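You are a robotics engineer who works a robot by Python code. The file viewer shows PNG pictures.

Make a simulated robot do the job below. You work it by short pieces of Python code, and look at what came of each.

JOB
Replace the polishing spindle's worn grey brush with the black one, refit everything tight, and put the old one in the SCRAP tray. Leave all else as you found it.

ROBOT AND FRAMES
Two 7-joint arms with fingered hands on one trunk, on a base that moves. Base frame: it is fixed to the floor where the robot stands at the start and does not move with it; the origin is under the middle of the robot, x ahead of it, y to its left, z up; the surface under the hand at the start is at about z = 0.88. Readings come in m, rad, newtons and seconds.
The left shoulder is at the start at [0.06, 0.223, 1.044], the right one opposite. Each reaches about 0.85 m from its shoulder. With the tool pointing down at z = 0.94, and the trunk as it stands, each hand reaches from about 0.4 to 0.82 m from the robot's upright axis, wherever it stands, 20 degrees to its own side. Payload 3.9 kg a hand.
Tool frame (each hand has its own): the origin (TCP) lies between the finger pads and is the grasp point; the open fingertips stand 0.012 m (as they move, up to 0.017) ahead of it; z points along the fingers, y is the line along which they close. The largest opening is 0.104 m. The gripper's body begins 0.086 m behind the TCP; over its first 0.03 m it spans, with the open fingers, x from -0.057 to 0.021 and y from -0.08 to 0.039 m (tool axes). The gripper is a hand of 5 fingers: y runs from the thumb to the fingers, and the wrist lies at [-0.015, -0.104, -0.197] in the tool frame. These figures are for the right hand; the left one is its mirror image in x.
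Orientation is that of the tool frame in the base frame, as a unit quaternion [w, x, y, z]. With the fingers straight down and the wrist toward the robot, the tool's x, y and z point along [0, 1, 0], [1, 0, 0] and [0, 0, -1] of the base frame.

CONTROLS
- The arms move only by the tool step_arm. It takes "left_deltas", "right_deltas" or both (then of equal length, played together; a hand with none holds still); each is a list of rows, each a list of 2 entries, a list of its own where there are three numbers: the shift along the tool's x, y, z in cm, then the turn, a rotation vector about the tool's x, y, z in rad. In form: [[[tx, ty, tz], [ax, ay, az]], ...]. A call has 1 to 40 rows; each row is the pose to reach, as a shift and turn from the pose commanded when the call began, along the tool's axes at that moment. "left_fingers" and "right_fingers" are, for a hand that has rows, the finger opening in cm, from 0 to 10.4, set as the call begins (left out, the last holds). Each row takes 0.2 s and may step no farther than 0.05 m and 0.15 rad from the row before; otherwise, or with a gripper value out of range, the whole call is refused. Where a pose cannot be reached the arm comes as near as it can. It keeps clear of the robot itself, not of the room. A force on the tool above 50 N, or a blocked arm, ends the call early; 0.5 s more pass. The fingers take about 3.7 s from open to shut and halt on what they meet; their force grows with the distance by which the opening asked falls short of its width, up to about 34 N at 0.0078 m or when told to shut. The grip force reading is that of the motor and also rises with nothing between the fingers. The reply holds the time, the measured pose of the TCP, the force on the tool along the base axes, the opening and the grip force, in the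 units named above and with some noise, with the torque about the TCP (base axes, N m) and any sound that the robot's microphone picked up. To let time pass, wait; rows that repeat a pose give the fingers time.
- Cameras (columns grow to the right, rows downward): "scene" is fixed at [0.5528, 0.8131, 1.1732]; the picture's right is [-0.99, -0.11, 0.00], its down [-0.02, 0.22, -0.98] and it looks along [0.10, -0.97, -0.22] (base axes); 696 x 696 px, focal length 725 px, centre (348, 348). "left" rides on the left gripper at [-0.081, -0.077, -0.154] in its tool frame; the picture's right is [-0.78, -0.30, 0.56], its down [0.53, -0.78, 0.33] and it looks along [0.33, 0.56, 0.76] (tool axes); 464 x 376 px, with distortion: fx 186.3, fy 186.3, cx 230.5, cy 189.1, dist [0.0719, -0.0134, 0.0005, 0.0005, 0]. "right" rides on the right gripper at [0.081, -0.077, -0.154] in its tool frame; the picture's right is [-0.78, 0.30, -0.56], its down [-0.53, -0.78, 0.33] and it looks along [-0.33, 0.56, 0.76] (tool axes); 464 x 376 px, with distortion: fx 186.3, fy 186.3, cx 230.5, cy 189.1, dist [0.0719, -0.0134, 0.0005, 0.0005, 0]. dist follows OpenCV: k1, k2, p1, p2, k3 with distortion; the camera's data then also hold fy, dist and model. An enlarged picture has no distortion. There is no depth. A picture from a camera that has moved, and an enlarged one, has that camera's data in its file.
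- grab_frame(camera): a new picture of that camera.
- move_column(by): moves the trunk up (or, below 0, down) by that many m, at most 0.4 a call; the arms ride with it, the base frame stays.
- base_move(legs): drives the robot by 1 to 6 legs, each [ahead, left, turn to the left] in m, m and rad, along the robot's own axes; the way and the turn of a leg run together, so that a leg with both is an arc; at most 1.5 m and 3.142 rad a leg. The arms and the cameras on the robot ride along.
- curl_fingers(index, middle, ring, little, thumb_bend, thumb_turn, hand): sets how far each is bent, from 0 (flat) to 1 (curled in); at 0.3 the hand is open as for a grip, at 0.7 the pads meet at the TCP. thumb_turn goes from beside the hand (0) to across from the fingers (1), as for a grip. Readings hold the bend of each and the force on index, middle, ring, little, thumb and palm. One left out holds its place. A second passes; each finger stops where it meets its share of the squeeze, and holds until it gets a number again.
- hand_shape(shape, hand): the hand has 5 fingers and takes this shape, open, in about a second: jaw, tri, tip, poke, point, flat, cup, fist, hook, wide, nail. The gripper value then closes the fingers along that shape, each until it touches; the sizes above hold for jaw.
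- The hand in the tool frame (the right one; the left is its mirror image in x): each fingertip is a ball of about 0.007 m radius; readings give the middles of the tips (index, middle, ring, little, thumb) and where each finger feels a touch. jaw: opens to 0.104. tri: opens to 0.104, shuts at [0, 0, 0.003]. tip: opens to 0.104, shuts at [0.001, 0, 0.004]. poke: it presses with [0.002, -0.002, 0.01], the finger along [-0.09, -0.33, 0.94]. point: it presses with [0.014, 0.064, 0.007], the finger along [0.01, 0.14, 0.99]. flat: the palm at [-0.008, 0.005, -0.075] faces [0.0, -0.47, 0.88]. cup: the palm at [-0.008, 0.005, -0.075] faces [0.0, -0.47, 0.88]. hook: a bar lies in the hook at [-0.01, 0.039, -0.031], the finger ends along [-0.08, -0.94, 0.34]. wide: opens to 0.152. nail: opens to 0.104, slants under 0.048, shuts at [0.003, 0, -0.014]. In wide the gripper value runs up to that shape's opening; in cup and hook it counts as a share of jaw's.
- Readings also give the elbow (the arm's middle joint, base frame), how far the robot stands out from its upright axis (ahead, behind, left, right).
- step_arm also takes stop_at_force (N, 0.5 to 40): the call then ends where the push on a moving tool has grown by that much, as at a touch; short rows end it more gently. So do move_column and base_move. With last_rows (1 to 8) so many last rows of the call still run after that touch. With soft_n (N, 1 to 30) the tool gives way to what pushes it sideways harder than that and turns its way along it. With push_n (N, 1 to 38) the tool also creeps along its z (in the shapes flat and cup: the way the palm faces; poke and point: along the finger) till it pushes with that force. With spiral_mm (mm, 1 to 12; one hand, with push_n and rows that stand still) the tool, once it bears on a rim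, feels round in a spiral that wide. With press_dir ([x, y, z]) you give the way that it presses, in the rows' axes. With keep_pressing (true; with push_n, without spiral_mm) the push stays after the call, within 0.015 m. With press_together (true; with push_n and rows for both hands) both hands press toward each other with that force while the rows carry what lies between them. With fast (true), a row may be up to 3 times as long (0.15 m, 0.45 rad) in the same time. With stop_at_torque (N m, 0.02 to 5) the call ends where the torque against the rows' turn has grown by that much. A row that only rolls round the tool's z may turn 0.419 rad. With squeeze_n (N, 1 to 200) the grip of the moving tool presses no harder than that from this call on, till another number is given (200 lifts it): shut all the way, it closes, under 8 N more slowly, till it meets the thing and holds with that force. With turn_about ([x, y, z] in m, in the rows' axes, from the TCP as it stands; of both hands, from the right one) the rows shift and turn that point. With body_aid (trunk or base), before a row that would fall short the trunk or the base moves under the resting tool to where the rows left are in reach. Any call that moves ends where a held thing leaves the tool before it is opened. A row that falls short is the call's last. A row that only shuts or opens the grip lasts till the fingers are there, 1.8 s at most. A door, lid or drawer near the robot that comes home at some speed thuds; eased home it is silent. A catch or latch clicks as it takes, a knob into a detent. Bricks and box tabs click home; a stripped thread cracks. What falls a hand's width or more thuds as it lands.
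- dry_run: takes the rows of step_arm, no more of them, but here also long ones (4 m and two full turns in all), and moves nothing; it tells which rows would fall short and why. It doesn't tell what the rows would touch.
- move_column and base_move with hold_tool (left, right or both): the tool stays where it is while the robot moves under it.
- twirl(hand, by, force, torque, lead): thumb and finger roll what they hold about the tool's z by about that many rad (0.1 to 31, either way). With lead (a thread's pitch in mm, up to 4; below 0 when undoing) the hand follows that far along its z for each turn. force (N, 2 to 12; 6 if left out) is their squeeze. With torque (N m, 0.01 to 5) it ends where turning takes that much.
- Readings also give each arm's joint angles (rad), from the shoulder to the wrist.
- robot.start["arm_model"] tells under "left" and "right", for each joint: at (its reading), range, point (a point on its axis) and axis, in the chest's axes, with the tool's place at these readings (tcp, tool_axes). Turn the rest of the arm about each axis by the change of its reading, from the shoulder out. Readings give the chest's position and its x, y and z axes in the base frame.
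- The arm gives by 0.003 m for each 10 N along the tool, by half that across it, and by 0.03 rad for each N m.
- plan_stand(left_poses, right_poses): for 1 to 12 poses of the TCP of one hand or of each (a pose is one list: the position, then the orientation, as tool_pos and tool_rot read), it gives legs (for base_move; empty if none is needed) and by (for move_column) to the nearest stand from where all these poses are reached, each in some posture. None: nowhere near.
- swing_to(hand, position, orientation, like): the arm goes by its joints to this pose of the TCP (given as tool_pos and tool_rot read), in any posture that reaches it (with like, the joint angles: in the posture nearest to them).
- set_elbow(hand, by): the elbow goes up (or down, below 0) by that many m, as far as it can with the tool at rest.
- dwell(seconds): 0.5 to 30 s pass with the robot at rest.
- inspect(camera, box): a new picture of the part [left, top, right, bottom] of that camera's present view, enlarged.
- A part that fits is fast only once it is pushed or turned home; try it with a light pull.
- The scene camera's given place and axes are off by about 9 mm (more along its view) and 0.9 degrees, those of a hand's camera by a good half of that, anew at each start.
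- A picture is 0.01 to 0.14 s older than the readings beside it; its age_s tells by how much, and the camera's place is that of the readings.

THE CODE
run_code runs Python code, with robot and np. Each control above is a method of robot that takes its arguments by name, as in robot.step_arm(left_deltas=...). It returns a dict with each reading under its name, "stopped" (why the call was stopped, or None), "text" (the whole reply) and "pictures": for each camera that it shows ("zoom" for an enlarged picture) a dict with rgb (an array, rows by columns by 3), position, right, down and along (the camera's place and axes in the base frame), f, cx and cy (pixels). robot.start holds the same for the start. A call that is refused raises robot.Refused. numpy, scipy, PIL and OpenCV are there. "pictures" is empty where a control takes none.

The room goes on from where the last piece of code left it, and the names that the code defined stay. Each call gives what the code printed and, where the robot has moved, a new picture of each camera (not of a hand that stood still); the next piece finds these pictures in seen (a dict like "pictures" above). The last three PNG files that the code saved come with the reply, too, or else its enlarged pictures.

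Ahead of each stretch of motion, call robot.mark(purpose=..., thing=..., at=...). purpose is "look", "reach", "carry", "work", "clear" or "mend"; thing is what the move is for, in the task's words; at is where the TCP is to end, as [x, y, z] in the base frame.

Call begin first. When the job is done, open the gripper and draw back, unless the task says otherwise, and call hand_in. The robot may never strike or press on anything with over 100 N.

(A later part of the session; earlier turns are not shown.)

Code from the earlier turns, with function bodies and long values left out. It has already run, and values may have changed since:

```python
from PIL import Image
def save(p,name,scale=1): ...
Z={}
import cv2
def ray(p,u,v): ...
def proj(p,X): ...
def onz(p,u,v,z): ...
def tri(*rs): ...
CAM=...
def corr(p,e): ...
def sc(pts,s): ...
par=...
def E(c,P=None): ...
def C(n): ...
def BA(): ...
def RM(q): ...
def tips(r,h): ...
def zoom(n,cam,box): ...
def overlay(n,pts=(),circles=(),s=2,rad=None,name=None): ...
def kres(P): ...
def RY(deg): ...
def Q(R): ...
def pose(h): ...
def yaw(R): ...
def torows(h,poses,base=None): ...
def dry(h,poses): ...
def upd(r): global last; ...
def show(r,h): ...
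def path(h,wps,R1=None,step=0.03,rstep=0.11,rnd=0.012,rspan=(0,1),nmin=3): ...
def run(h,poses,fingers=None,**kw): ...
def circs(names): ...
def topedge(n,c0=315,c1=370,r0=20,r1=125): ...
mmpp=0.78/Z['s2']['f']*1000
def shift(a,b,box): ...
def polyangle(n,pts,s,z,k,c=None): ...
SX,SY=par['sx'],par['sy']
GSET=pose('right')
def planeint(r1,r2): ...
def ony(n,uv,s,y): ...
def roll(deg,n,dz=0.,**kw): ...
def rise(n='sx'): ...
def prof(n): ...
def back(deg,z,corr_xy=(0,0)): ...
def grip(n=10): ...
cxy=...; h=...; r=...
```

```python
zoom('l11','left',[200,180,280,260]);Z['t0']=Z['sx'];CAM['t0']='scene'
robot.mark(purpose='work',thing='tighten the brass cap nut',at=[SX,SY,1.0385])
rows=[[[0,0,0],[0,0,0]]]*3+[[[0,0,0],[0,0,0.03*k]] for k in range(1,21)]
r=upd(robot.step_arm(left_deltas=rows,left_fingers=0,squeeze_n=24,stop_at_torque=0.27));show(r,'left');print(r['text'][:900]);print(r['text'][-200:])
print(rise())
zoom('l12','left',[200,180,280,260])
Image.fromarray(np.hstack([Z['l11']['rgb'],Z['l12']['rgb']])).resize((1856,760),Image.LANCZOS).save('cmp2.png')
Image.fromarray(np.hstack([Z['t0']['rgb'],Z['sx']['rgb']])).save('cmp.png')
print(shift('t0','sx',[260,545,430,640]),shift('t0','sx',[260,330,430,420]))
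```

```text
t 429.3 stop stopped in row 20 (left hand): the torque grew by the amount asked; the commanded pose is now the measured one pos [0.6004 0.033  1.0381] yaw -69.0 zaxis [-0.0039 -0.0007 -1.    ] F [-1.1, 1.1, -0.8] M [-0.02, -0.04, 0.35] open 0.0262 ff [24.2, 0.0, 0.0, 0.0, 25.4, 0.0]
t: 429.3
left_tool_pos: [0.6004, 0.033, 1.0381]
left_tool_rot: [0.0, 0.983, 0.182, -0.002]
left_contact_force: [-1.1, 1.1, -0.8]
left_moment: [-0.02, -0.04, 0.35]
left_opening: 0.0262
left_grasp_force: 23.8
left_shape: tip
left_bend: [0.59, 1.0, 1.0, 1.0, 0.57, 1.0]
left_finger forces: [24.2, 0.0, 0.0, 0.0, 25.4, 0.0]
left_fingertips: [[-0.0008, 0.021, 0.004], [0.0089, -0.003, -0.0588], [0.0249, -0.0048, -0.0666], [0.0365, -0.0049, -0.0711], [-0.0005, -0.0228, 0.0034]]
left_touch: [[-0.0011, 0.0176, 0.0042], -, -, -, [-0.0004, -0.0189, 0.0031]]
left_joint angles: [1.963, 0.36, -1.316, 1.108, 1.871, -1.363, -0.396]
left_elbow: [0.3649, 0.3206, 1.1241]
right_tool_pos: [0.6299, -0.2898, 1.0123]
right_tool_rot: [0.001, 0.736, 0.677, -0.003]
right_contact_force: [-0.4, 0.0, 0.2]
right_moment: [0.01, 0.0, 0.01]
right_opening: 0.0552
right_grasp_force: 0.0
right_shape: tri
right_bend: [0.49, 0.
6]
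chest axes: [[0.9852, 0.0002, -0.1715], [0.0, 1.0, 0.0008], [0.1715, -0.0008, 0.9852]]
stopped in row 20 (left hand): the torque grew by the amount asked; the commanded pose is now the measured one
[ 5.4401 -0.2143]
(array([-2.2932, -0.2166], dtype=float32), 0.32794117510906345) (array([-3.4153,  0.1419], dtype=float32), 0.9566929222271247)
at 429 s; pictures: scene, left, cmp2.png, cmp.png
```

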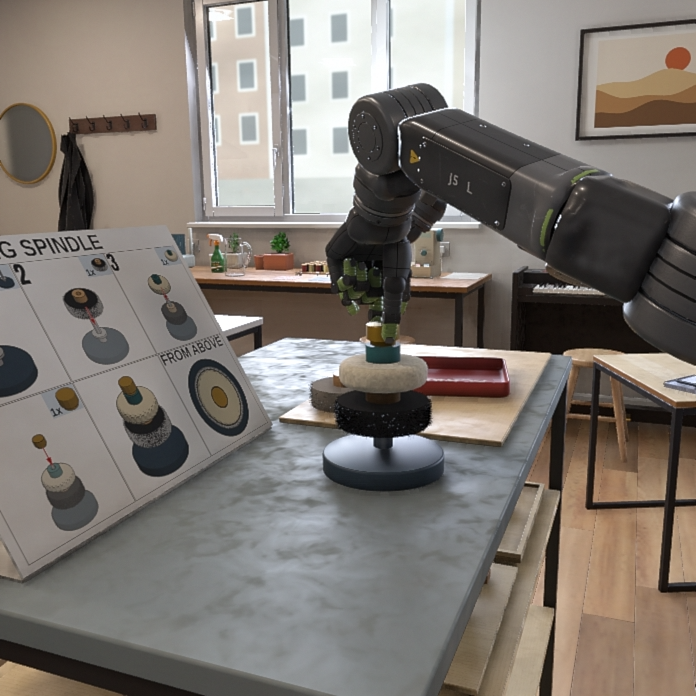

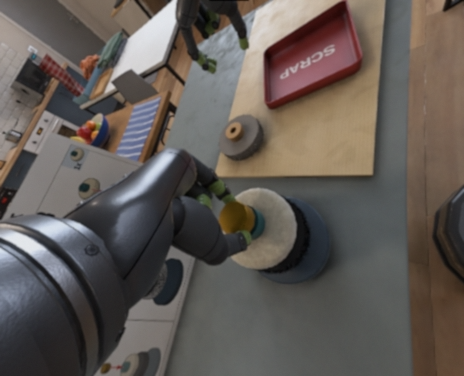

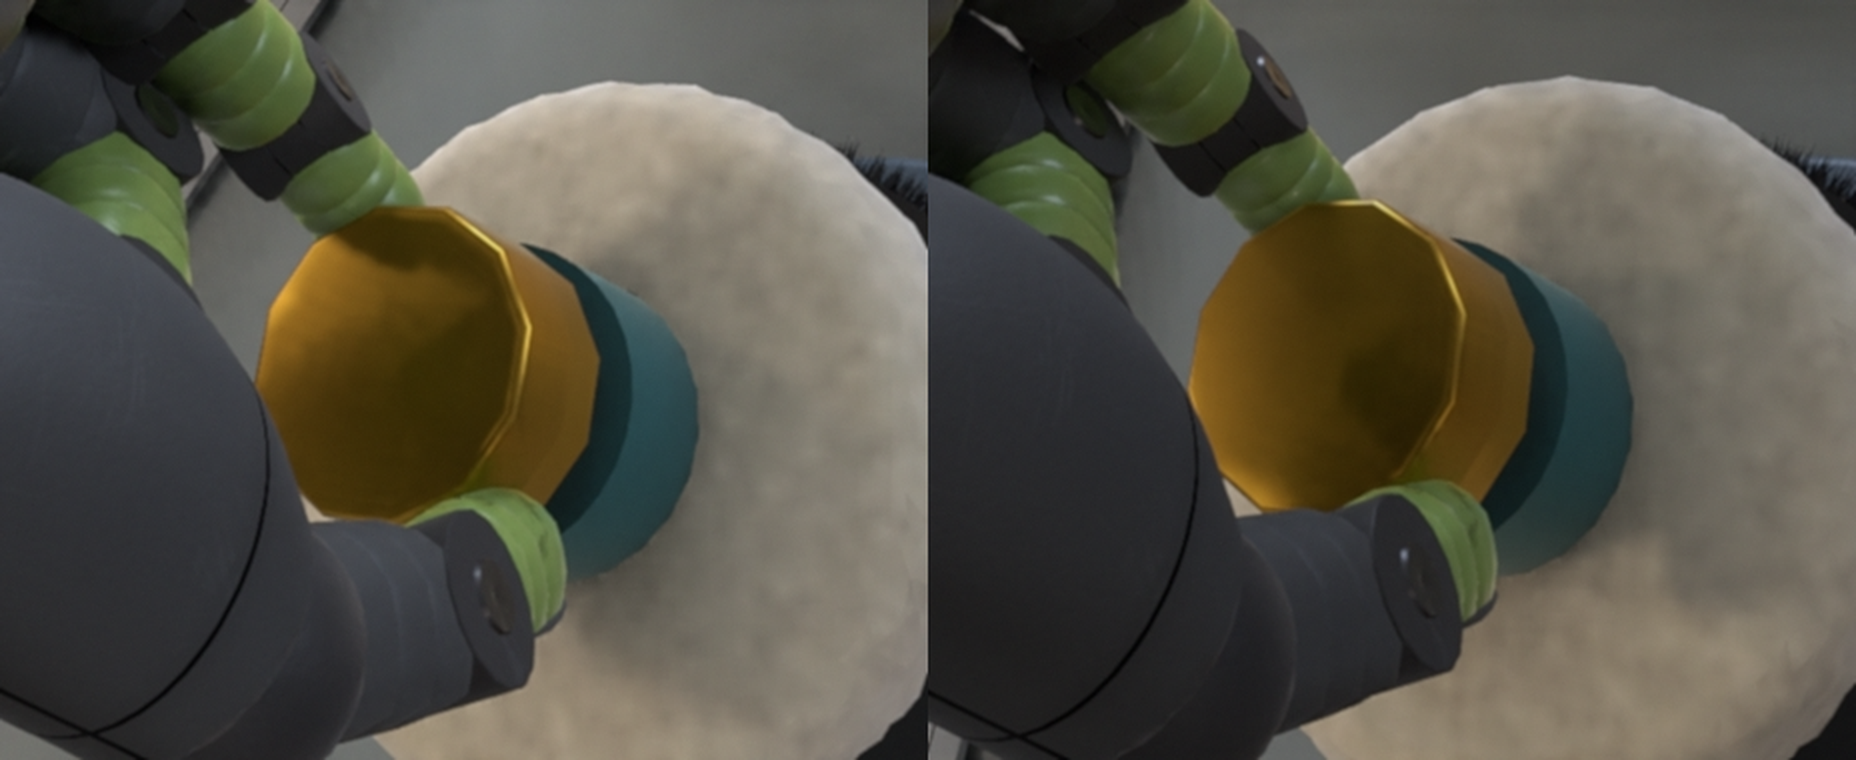

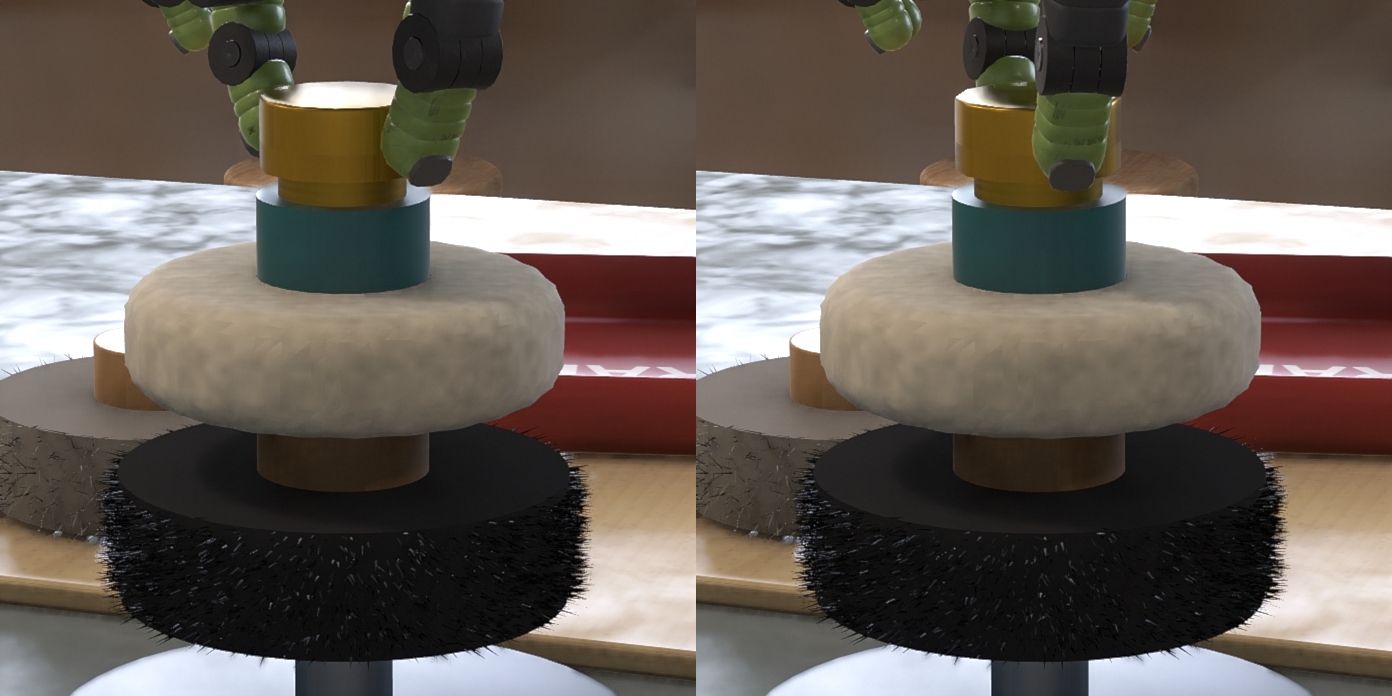

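```python
Z['t1']=Z['sx'];CAM['t1']='scene'
rows=[[[0,0,0],[0,0,0.03*k]] for k in range(1,15)]
print(robot.dry_run(left_deltas=rows)['text'].split('\n')[0])
r=upd(robot.step_arm(left_deltas=rows,left_fingers=0,squeeze_n=30,stop_at_torque=0.25));show(r,'left');print(r['text'][:560]);print(r['text'][-200:])
print([ (k,v) for k,v in r.items() if 'sound' in k or 'heard' in k])
print(rise())
zoom('l13','left',[200,180,280,260])
Image.fromarray(np.hstack([Z['l12']['rgb'],Z['l13']['rgb']])).resize((1856,760),Image.LANCZOS).save('cmp2.png')
Image.fromarray(np.hstack([Z['t1']['rgb'],Z['sx']['rgb']])).save('cmp.png')
print(shift('t1','sx',[260,545,430,640]),shift('t1','sx',[260,330,430,420]))
```

```text
every row is in reach
t 432.7 stop None pos [0.6    0.0328 1.0384] yaw -93.0 zaxis [-0.0082 -0.0058 -1.    ] F [-4.2, 0.8, -0.2] M [-0.16, 0.0, 0.32] open 0.0244 ff [26.2, 0.0, 0.0, 0.0, 29.7, 0.0]
t: 432.7
left_tool_pos: [0.6, 0.0328, 1.0384]
left_tool_rot: [0.003, 1.0, -0.026, -0.004]
left_contact_force: [-4.2, 0.8, -0.2]
left_moment: [-0.16, 0.0, 0.32]
left_opening: 0.0244
left_grasp_force: 30.3
left_shape: tip
left_bend: [0.59, 1.0, 1.0, 1.0, 0.57, 1.0]
left_finger forces: [26.2, 0.0, 0.0, 0.0, 29.7, 0.0]
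left_fingertips: [[-0.0008, 0.021, 0.004], [0.0089, -0.003, -0.0588], [0.0249, -0.0048, -0.0666], [0.0365, -0.0049, -0.0711], [-0.0017, -0.022, 0.002]]
left_touch: [[0.0, 0.0166, 0.0049], -, -, -, [0.0001, -0.018, 0.0029]]
left_joint angles: [
ng: [-0.0008, 0.0014, 0.005]
stands out: [0.697, 0.424, 0.348, 0.524]
chest position: [0.0226, -0.0008, 1.0546]
chest axes: [[0.9853, 0.0002, -0.171], [-0.0001, 1.0, 0.0009], [0.171, -0.0009, 0.9853]]
[]
[ 8.4124 13.7654]
(array([-0.9266, -8.0159], dtype=float32), 0.11488080582397002) (array([ 4.8223, -2.0748], dtype=float32), 0.9516874584245946)
at 433 s; pictures: scene, left, cmp2.png, cmp.png
```

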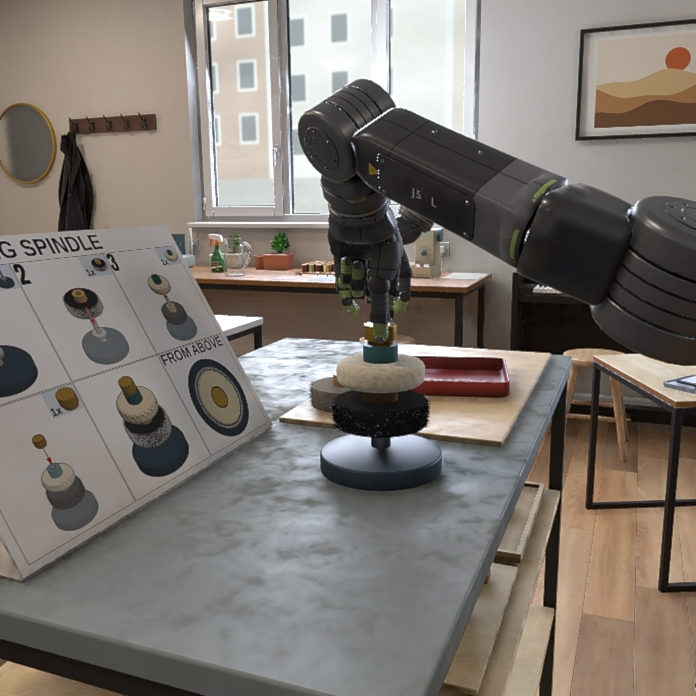

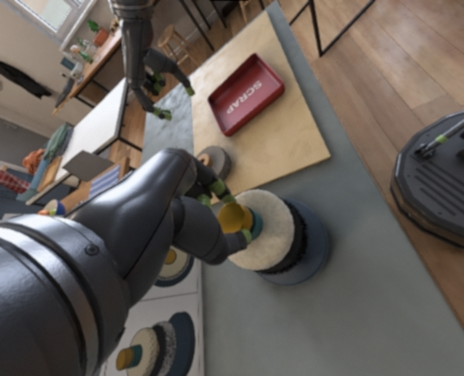

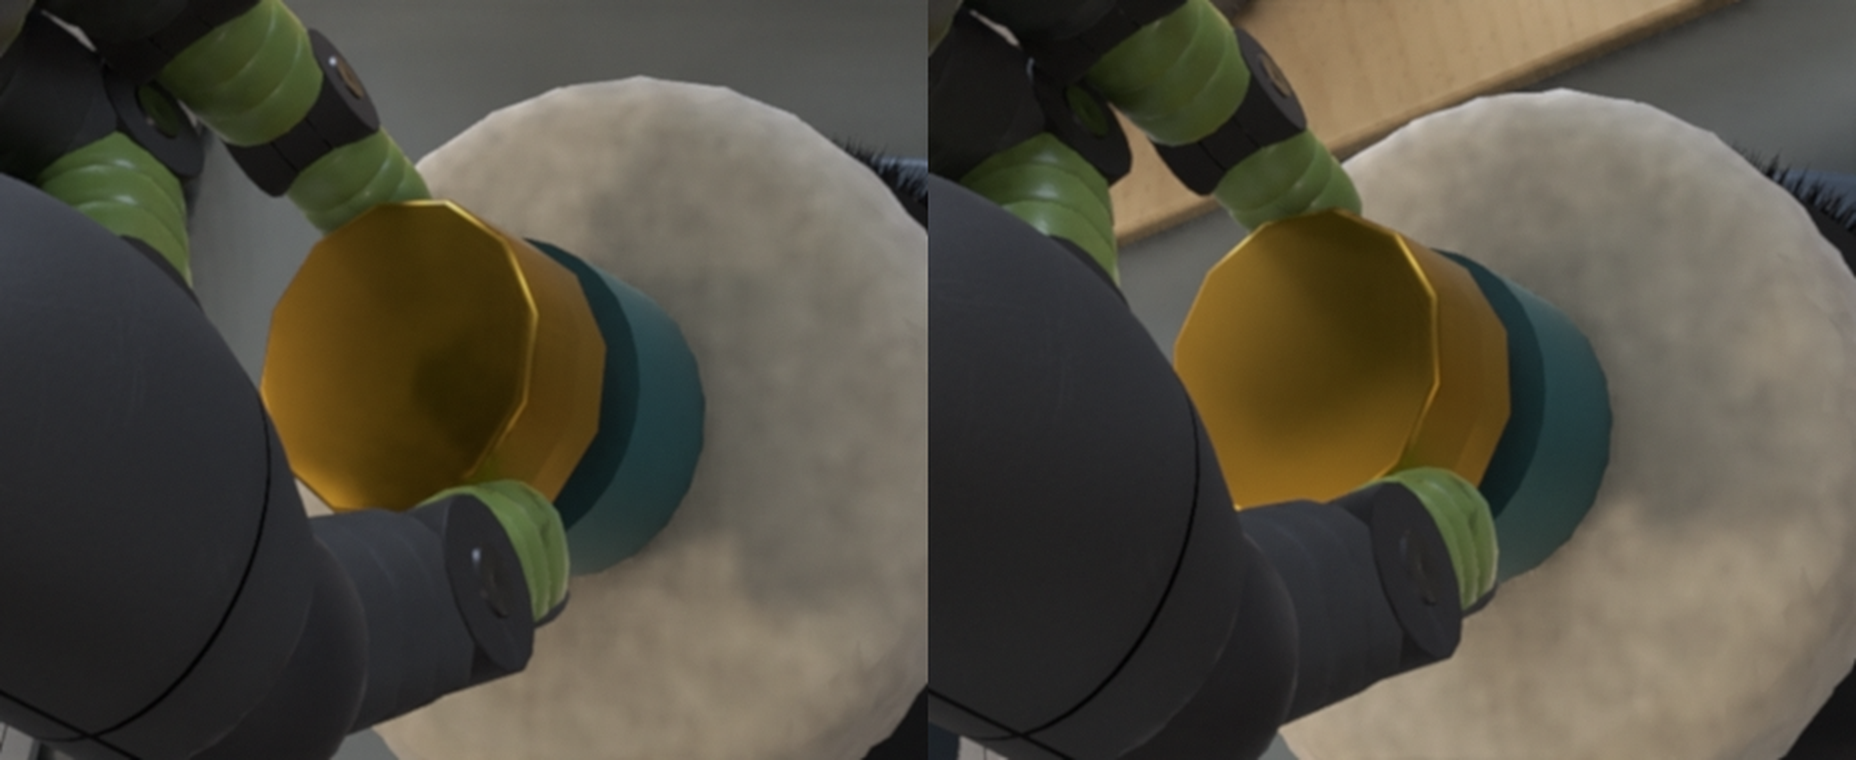

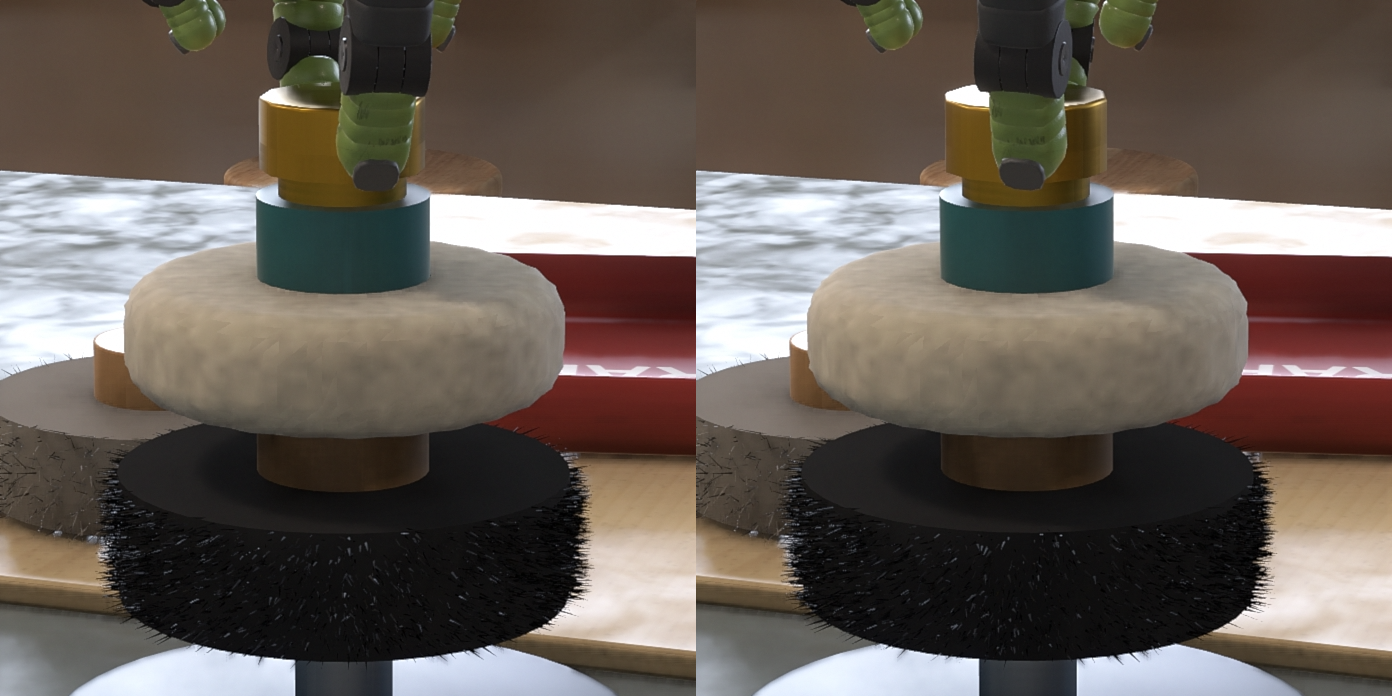

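```python
LE=np.array([0.48,0.23,1.09])
robot.mark(purpose='clear',thing='brass cap nut',at=list(LE))
p,R=pose('left')
r=run('left',[(p+[0.001,0,0],R)]*6,fingers=5.8)
assert r['left_opening']>0.046
P=path('left',[p+[0.001,0,0.05],LE],RY(-35),rnd=0.008,rspan=(0.15,1),rstep=0.13)
print(dry('left',P).split('\n')[0])
r=run('left',P)
print(rise('t2'))
def unwrap(n,cx,cy,rad,z0,z1):
    a=np.radians(np.arange(30,156,0.25));zz=np.linspace(z0,z1,60)
    A,ZZ=np.meshgrid(a,zz);uv=proj(C(n),np.stack([cx+rad*np.cos(A).ravel(),cy+rad*np.sin(A).ravel(),ZZ.ravel()],1)).reshape(60,-1,2).astype(np.float32)
    g=cv2.remap(cv2.cvtColor(Z[n]['rgb'],cv2.COLOR_RGB2GRAY).astype(np.float32),uv[...,0],uv[...,1],cv2.INTER_LINEAR)
    return cv2.GaussianBlur(g,(0,0),1.5)-cv2.GaussianBlur(g,(0,0),10)
a=unwrap('t0',SX,SY,0.048,0.984,0.997);b=unwrap('t2',SX+0.0027,SY,0.048,0.984,0.997)
m=cv2.matchTemplate(b,a[:,160:360],cv2.TM_CCOEFF_NORMED)[0];print('turn',(m.argmax()-160)*0.25,m.max())
Image.fromarray(np.hstack([Z['s2']['rgb'],Z['t2']['rgb']])).save('cmp.png')
zoom('r12','right',[60,140,260,376]);save(Z['r12'],'r12.png',2)
```

```text
t 434.5 stop None pos [0.6031 0.0334 1.0397] yaw -93.4 zaxis [-0.0061 -0.0018 -1.    ] F [0.3, -0.2, 0.2] M [0.01, 0.0, -0.02] open 0.058 ff [0.0, 0.1, 0.0, 0.1, 0.0, 0.0]
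every row is in reach
t 438.2 stop None pos [0.479  0.2314 1.0895] yaw -35.5 zaxis [-0.0009 -0.0027 -1.    ] F [0.4, 0.2, 0.1] M [0.02, 0.02, -0.02] open 0.058 ff [0.1, 0.0, 0.0, 0.1, 0.1, 0.0]
[-0.0721  0.1205]
turn -13.5 0.92442566
at 438 s; pictures: scene, left, cmp.png, r12.png
```

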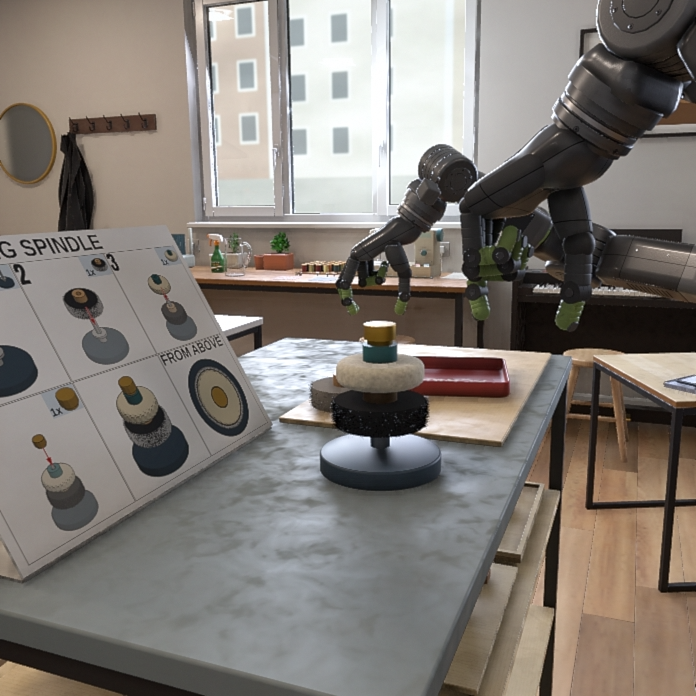

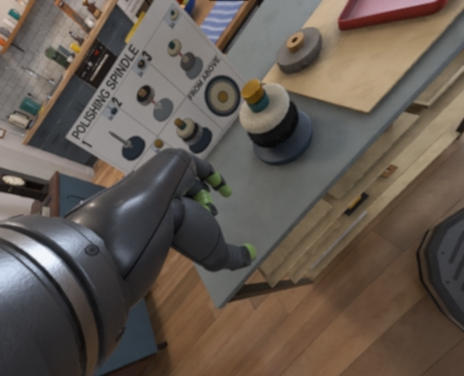

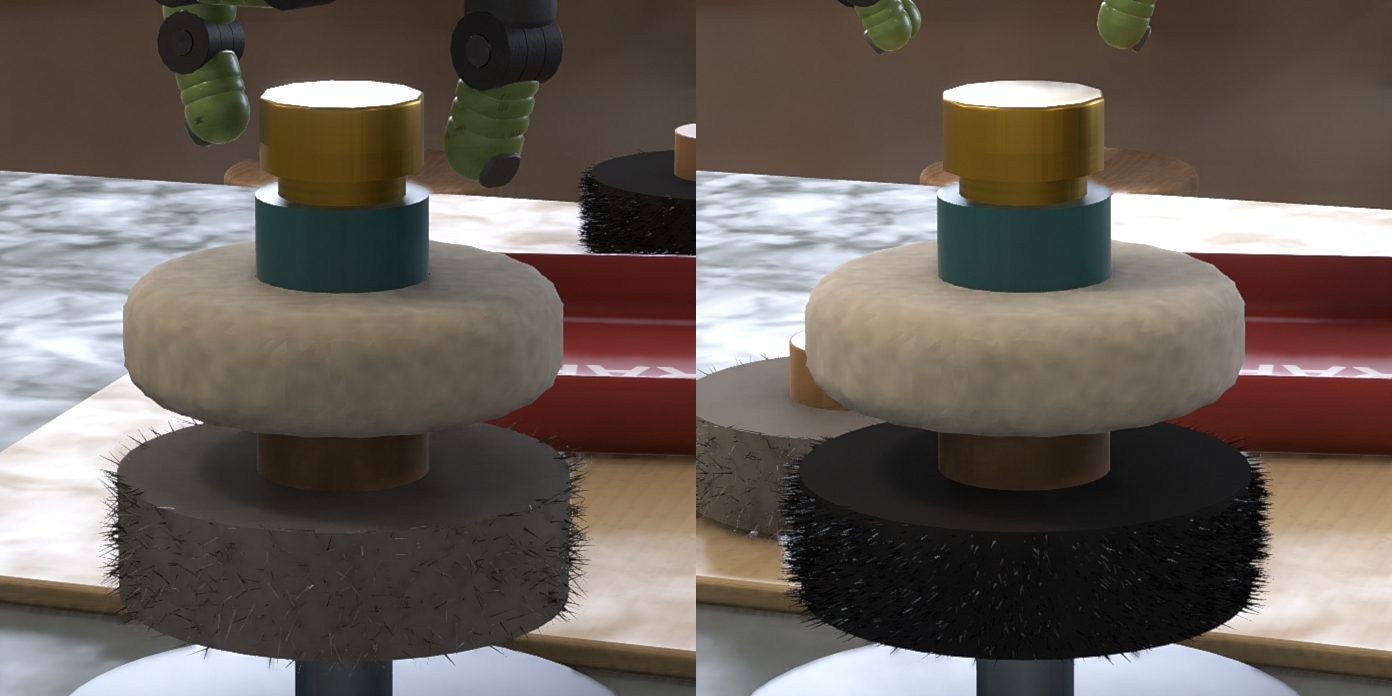

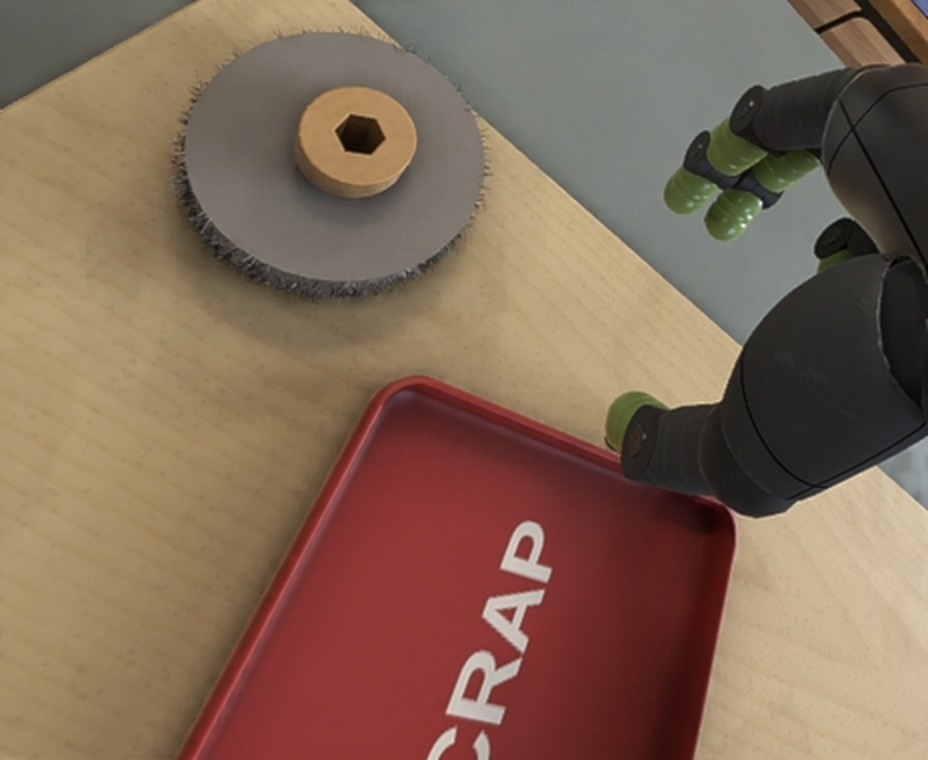

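```python
g=onz(C('r12'),*sc((360,134),2),par['bflz']+0.044);print(g,GSET[0])
tc=[onz(C('r12'),*q,par['bflz']+0.024) for q in sc([(396,364),(740,508)],2)]+[onz(C('f'),*q,par['bflz']+0.024) for q in sc([(65,470),(432,620)],1.8)]
TC=np.mean(tc,0);print(tc,TC)
gp=np.array([(g[0]+GSET[0][0])/2,(g[1]+GSET[0][1])/2,0.9305])
assert np.linalg.norm(g[:2]-GSET[0][:2])<0.005
robot.mark(purpose='reach',thing='worn grey brush by its hub',at=list(gp))
P=path('right',[[gp[0],gp[1],0.985],gp],RY(0),rnd=0.01,rspan=(0,0.7),step=0.025)
print(dry('right',P).split('\n')[0])
r=run('right',P)
p,R=pose('right')
r=run('right',[((gp+p)/2,RY(0))]*8,fingers=0,squeeze_n=18)
ff=r['right_finger forces'];assert min(ff[0],ff[1],ff[4])>3
robot.mark(purpose='carry',thing='worn grey brush into the SCRAP tray',at=[TC[0],TC[1],0.934])
P=path('right',[gp+[0,0,0.06],[TC[0],TC[1],0.99],[TC[0],TC[1],0.943]],RY(-15),rnd=0.012,rspan=(0.1,0.9))
print(dry('right',P).split('\n')[0])
r=run('right',P)
p,R=pose('right')
r=run('right',[(p-[0,0,0.002*k],R) for k in range(1,10)],stop_at_force=3)
zoom('l14','left',[232,70,282,120]);save(Z['l14'],'l14.png',2)
```

```text
[ 0.6669 -0.1882  0.9321] [ 0.6663 -0.1884  0.9309]
[array([ 0.6013, -0.2382,  0.9121]), array([ 0.5932, -0.4049,  0.9121]), array([ 0.4333, -0.2312,  0.9121]), array([ 0.4267, -0.3968,  0.9121])] [ 0.5136 -0.3178  0.9121]
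every row is in reach
t 440.9 stop None pos [ 0.666  -0.1865  0.9325] yaw -0.2 zaxis [ 0.0014 -0.0042 -1.    ] F [0.9, -0.2, -0.2] M [0.02, -0.02, -0.01] open 0.0552 ff [0.0, 0.1, 0.0, 0.1, 0.1, 0.0]
t 443.0 stop None pos [ 0.6657 -0.1889  0.9313] yaw 0.2 zaxis [-0.      0.0057 -1.    ] F [0.6, -1.0, 0.3] M [0.02, -0.02, -0.01] open 0.0287 ff [7.5, 8.8, 0.1, 0.0, 15.9, 0.0]
every row is in reach
t 446.7 stop None pos [ 0.5117 -0.3174  0.9426] yaw -15.3 zaxis [-0.006  -0.0021 -1.    ] F [-0.9, 0.4, -1.3] M [-0.02, 0.01, 0.01] open 0.0286 ff [7.5, 8.5, 0.0, 0.0, 15.7, 0.1]
t 448.6 stop stopped in row 7 (right hand): the force on the tool changed by as much as was asked; the commanded pose now lies on the row's line, as far along as the tool got pos [ 0.5133 -0.3176  0.9346] yaw -15.3 zaxis [-0.0032 -0.0024 -1.    ] F [-0.8, -0.1, 0.6] M [-0.05, -0.03, -0.03] open 0.0284 ff [7.7, 8.6, 0.1, 0.1, 16.3, 0.0]
at 449 s; pictures: scene, right, l14.png
```

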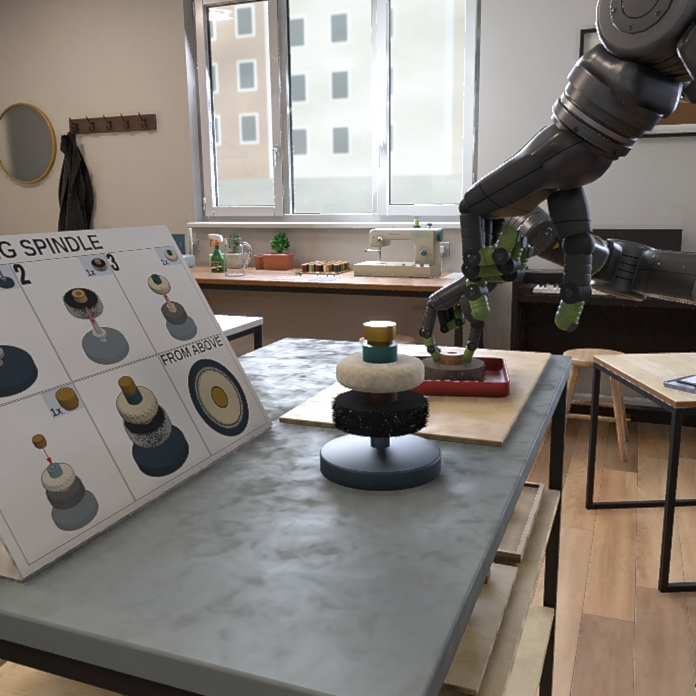

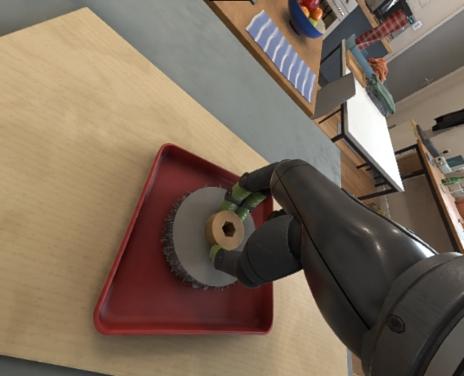

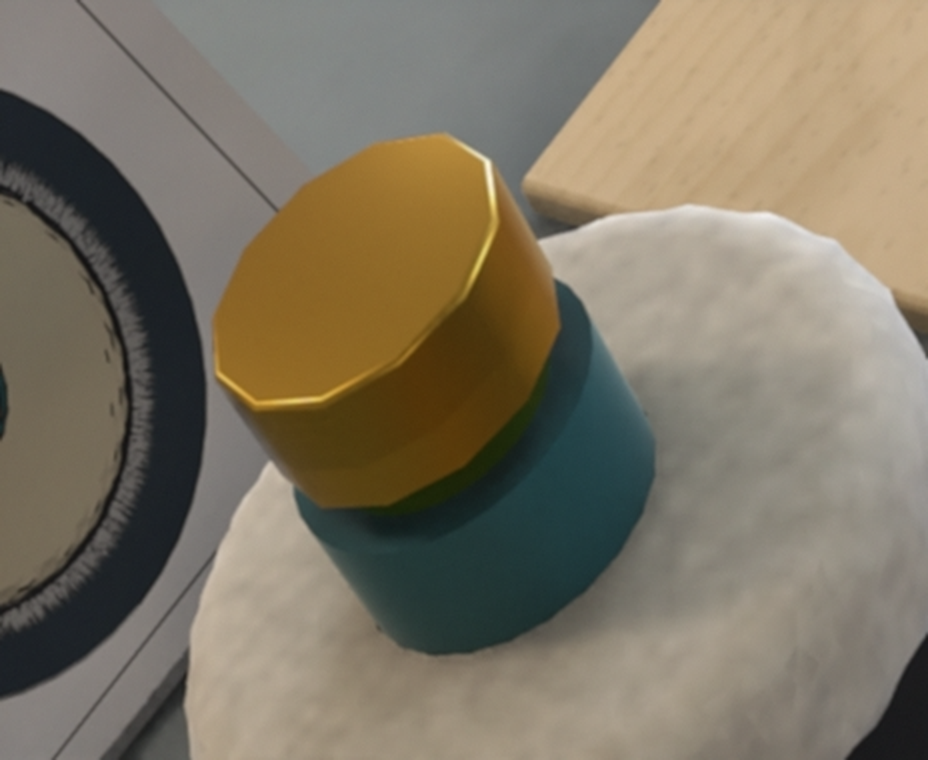

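```python
p,R=pose('right');RE=np.array([0.49,-0.31,1.06])
robot.mark(purpose='clear',thing='worn grey brush',at=list(RE))
r=run('right',[(p,R)]*4,fingers=5.8)
assert r['right_opening']>0.046
r=run('right',path('right',[p+[0,0,0.05],RE],None),fingers=8)
print('nut now',polyangle('l14',[(213,318),(243,248),(304,184),(376,142),(445,133),(491,160),(498,222),(468,298),(401,366),(324,404),(256,409),(216,378)],2,1.0435,12))
print('nut at end of turn',polyangle('l13',[(1336-928,209),(1400-928,234),(1436-928,297),(1438-928,385),(1401-928,465),(1175-928,355),(1206-928,276),(1266-928,224)],2,1.0435,12))
print('nut before',polyangle('l12',[(383,204),(447,201),(507,238),(538,315),(528,407),(326,236),(277,304)],2,1.0435,12))
zoom('fin','scene',[300,300,520,500]);save(Z['fin'],'fin.png',1.5)
```

```text
t 450.5 stop None pos [ 0.5133 -0.3177  0.9343] yaw -15.3 zaxis [-0.006  -0.0021 -1.    ] F [0.1, -0.4, -0.1] M [-0.02, 0.01, 0.02] open 0.058 ff [0.1, 0.0, 0.0, 0.1, 0.0, 0.0]
t 452.5 stop None pos [ 0.4909 -0.3107  1.0592] yaw -15.3 zaxis [-0.006  -0.0021 -1.    ] F [-0.1, 0.4, 1.6] M [-0.02, 0.03, -0.01] open 0.08 ff [0.0, 0.0, 0.0, 0.0, 0.1, 0.0]
nut now (array([0.6047, 0.0325]), array([0.0181, 0.0185, 0.0183, 0.0182, 0.0179, 0.018 , 0.0179, 0.0187,
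       0.0185, 0.0179, 0.0179, 0.018 ]), np.float64(-10.163297096480582), array([19.0292, 19.4442, 20.1064, 21.0626, 20.6478, 20.3666, 19.2041,
       19.1223, 19.7573, 20.184 , 19.5345, 19.5912]))
nut at end of turn (array([0.6018, 0.0344]), array([0.0174, 0.0178, 0.0176, 0.0176, 0.0176, 0.0175, 0.0178, 0.0175]), np.float64(-8.416097277162159), array([20.6178, 20.0925, 21.1869, 20.144 , 20.5242, 25.0925, 23.3792,
       21.9222]))
nut before (array([0.6004, 0.0361]), array([0.0178, 0.0179, 0.018 , 0.0178, 0.0178, 0.0178, 0.0179]), np.float64(4.42275620038717), array([4.1664, 6.7067, 6.8882, 5.8033, 4.6759, 0.4949, 1.8923]))
at 452 s; pictures: scene, right, fin.png
```

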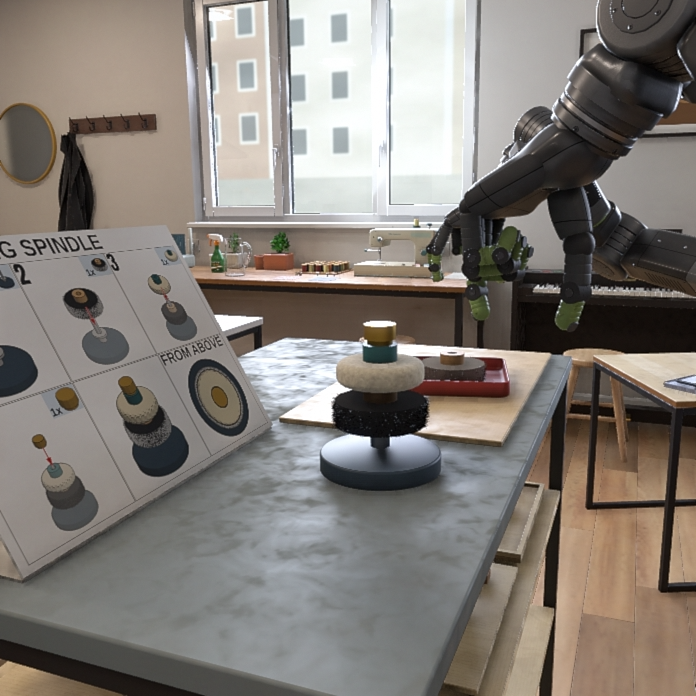

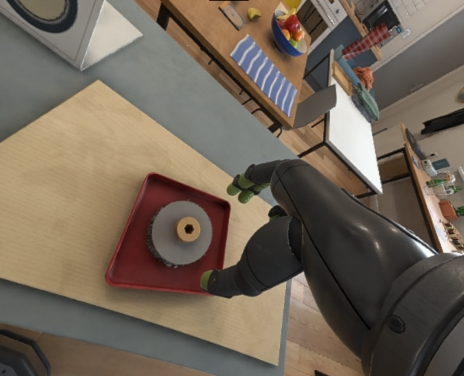

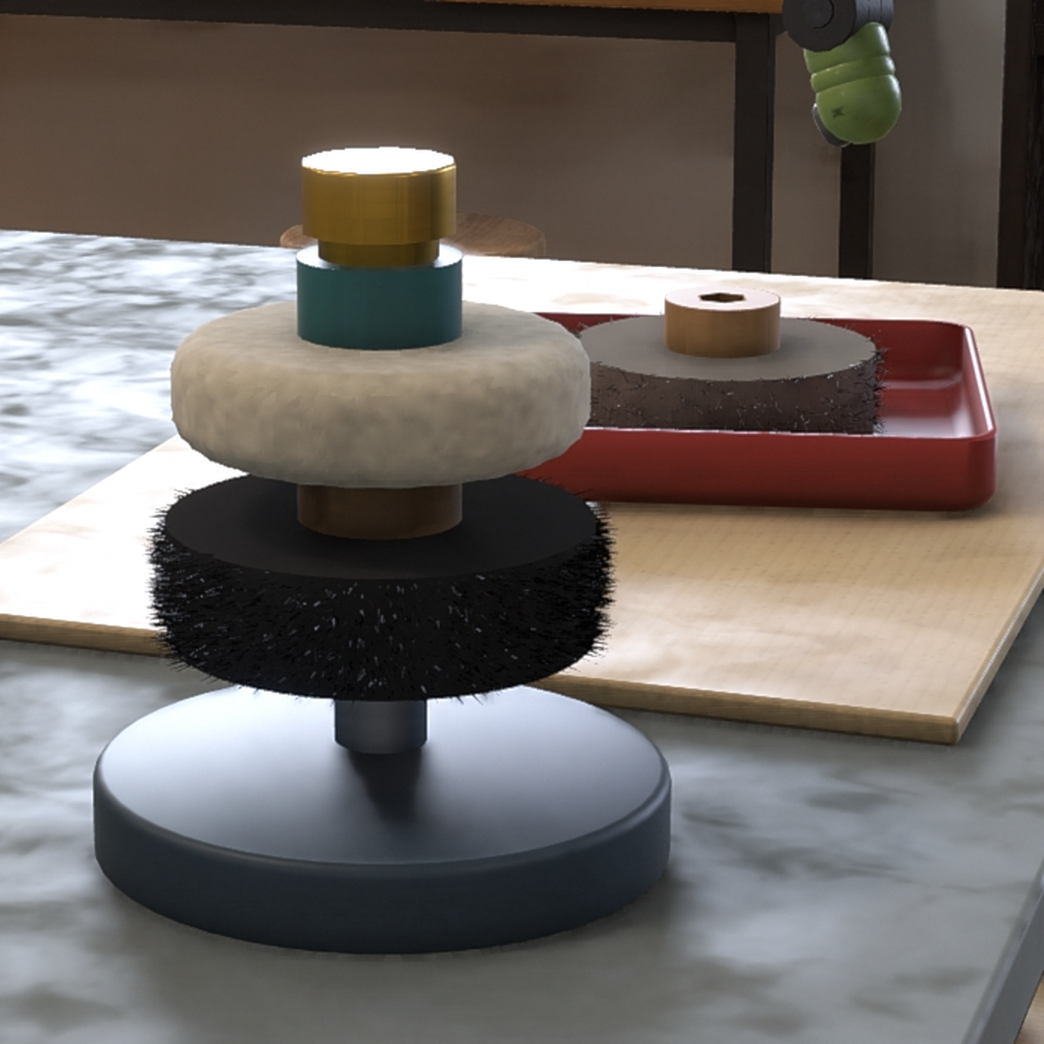

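Request:
hand_in()

```text
Handed in.
```

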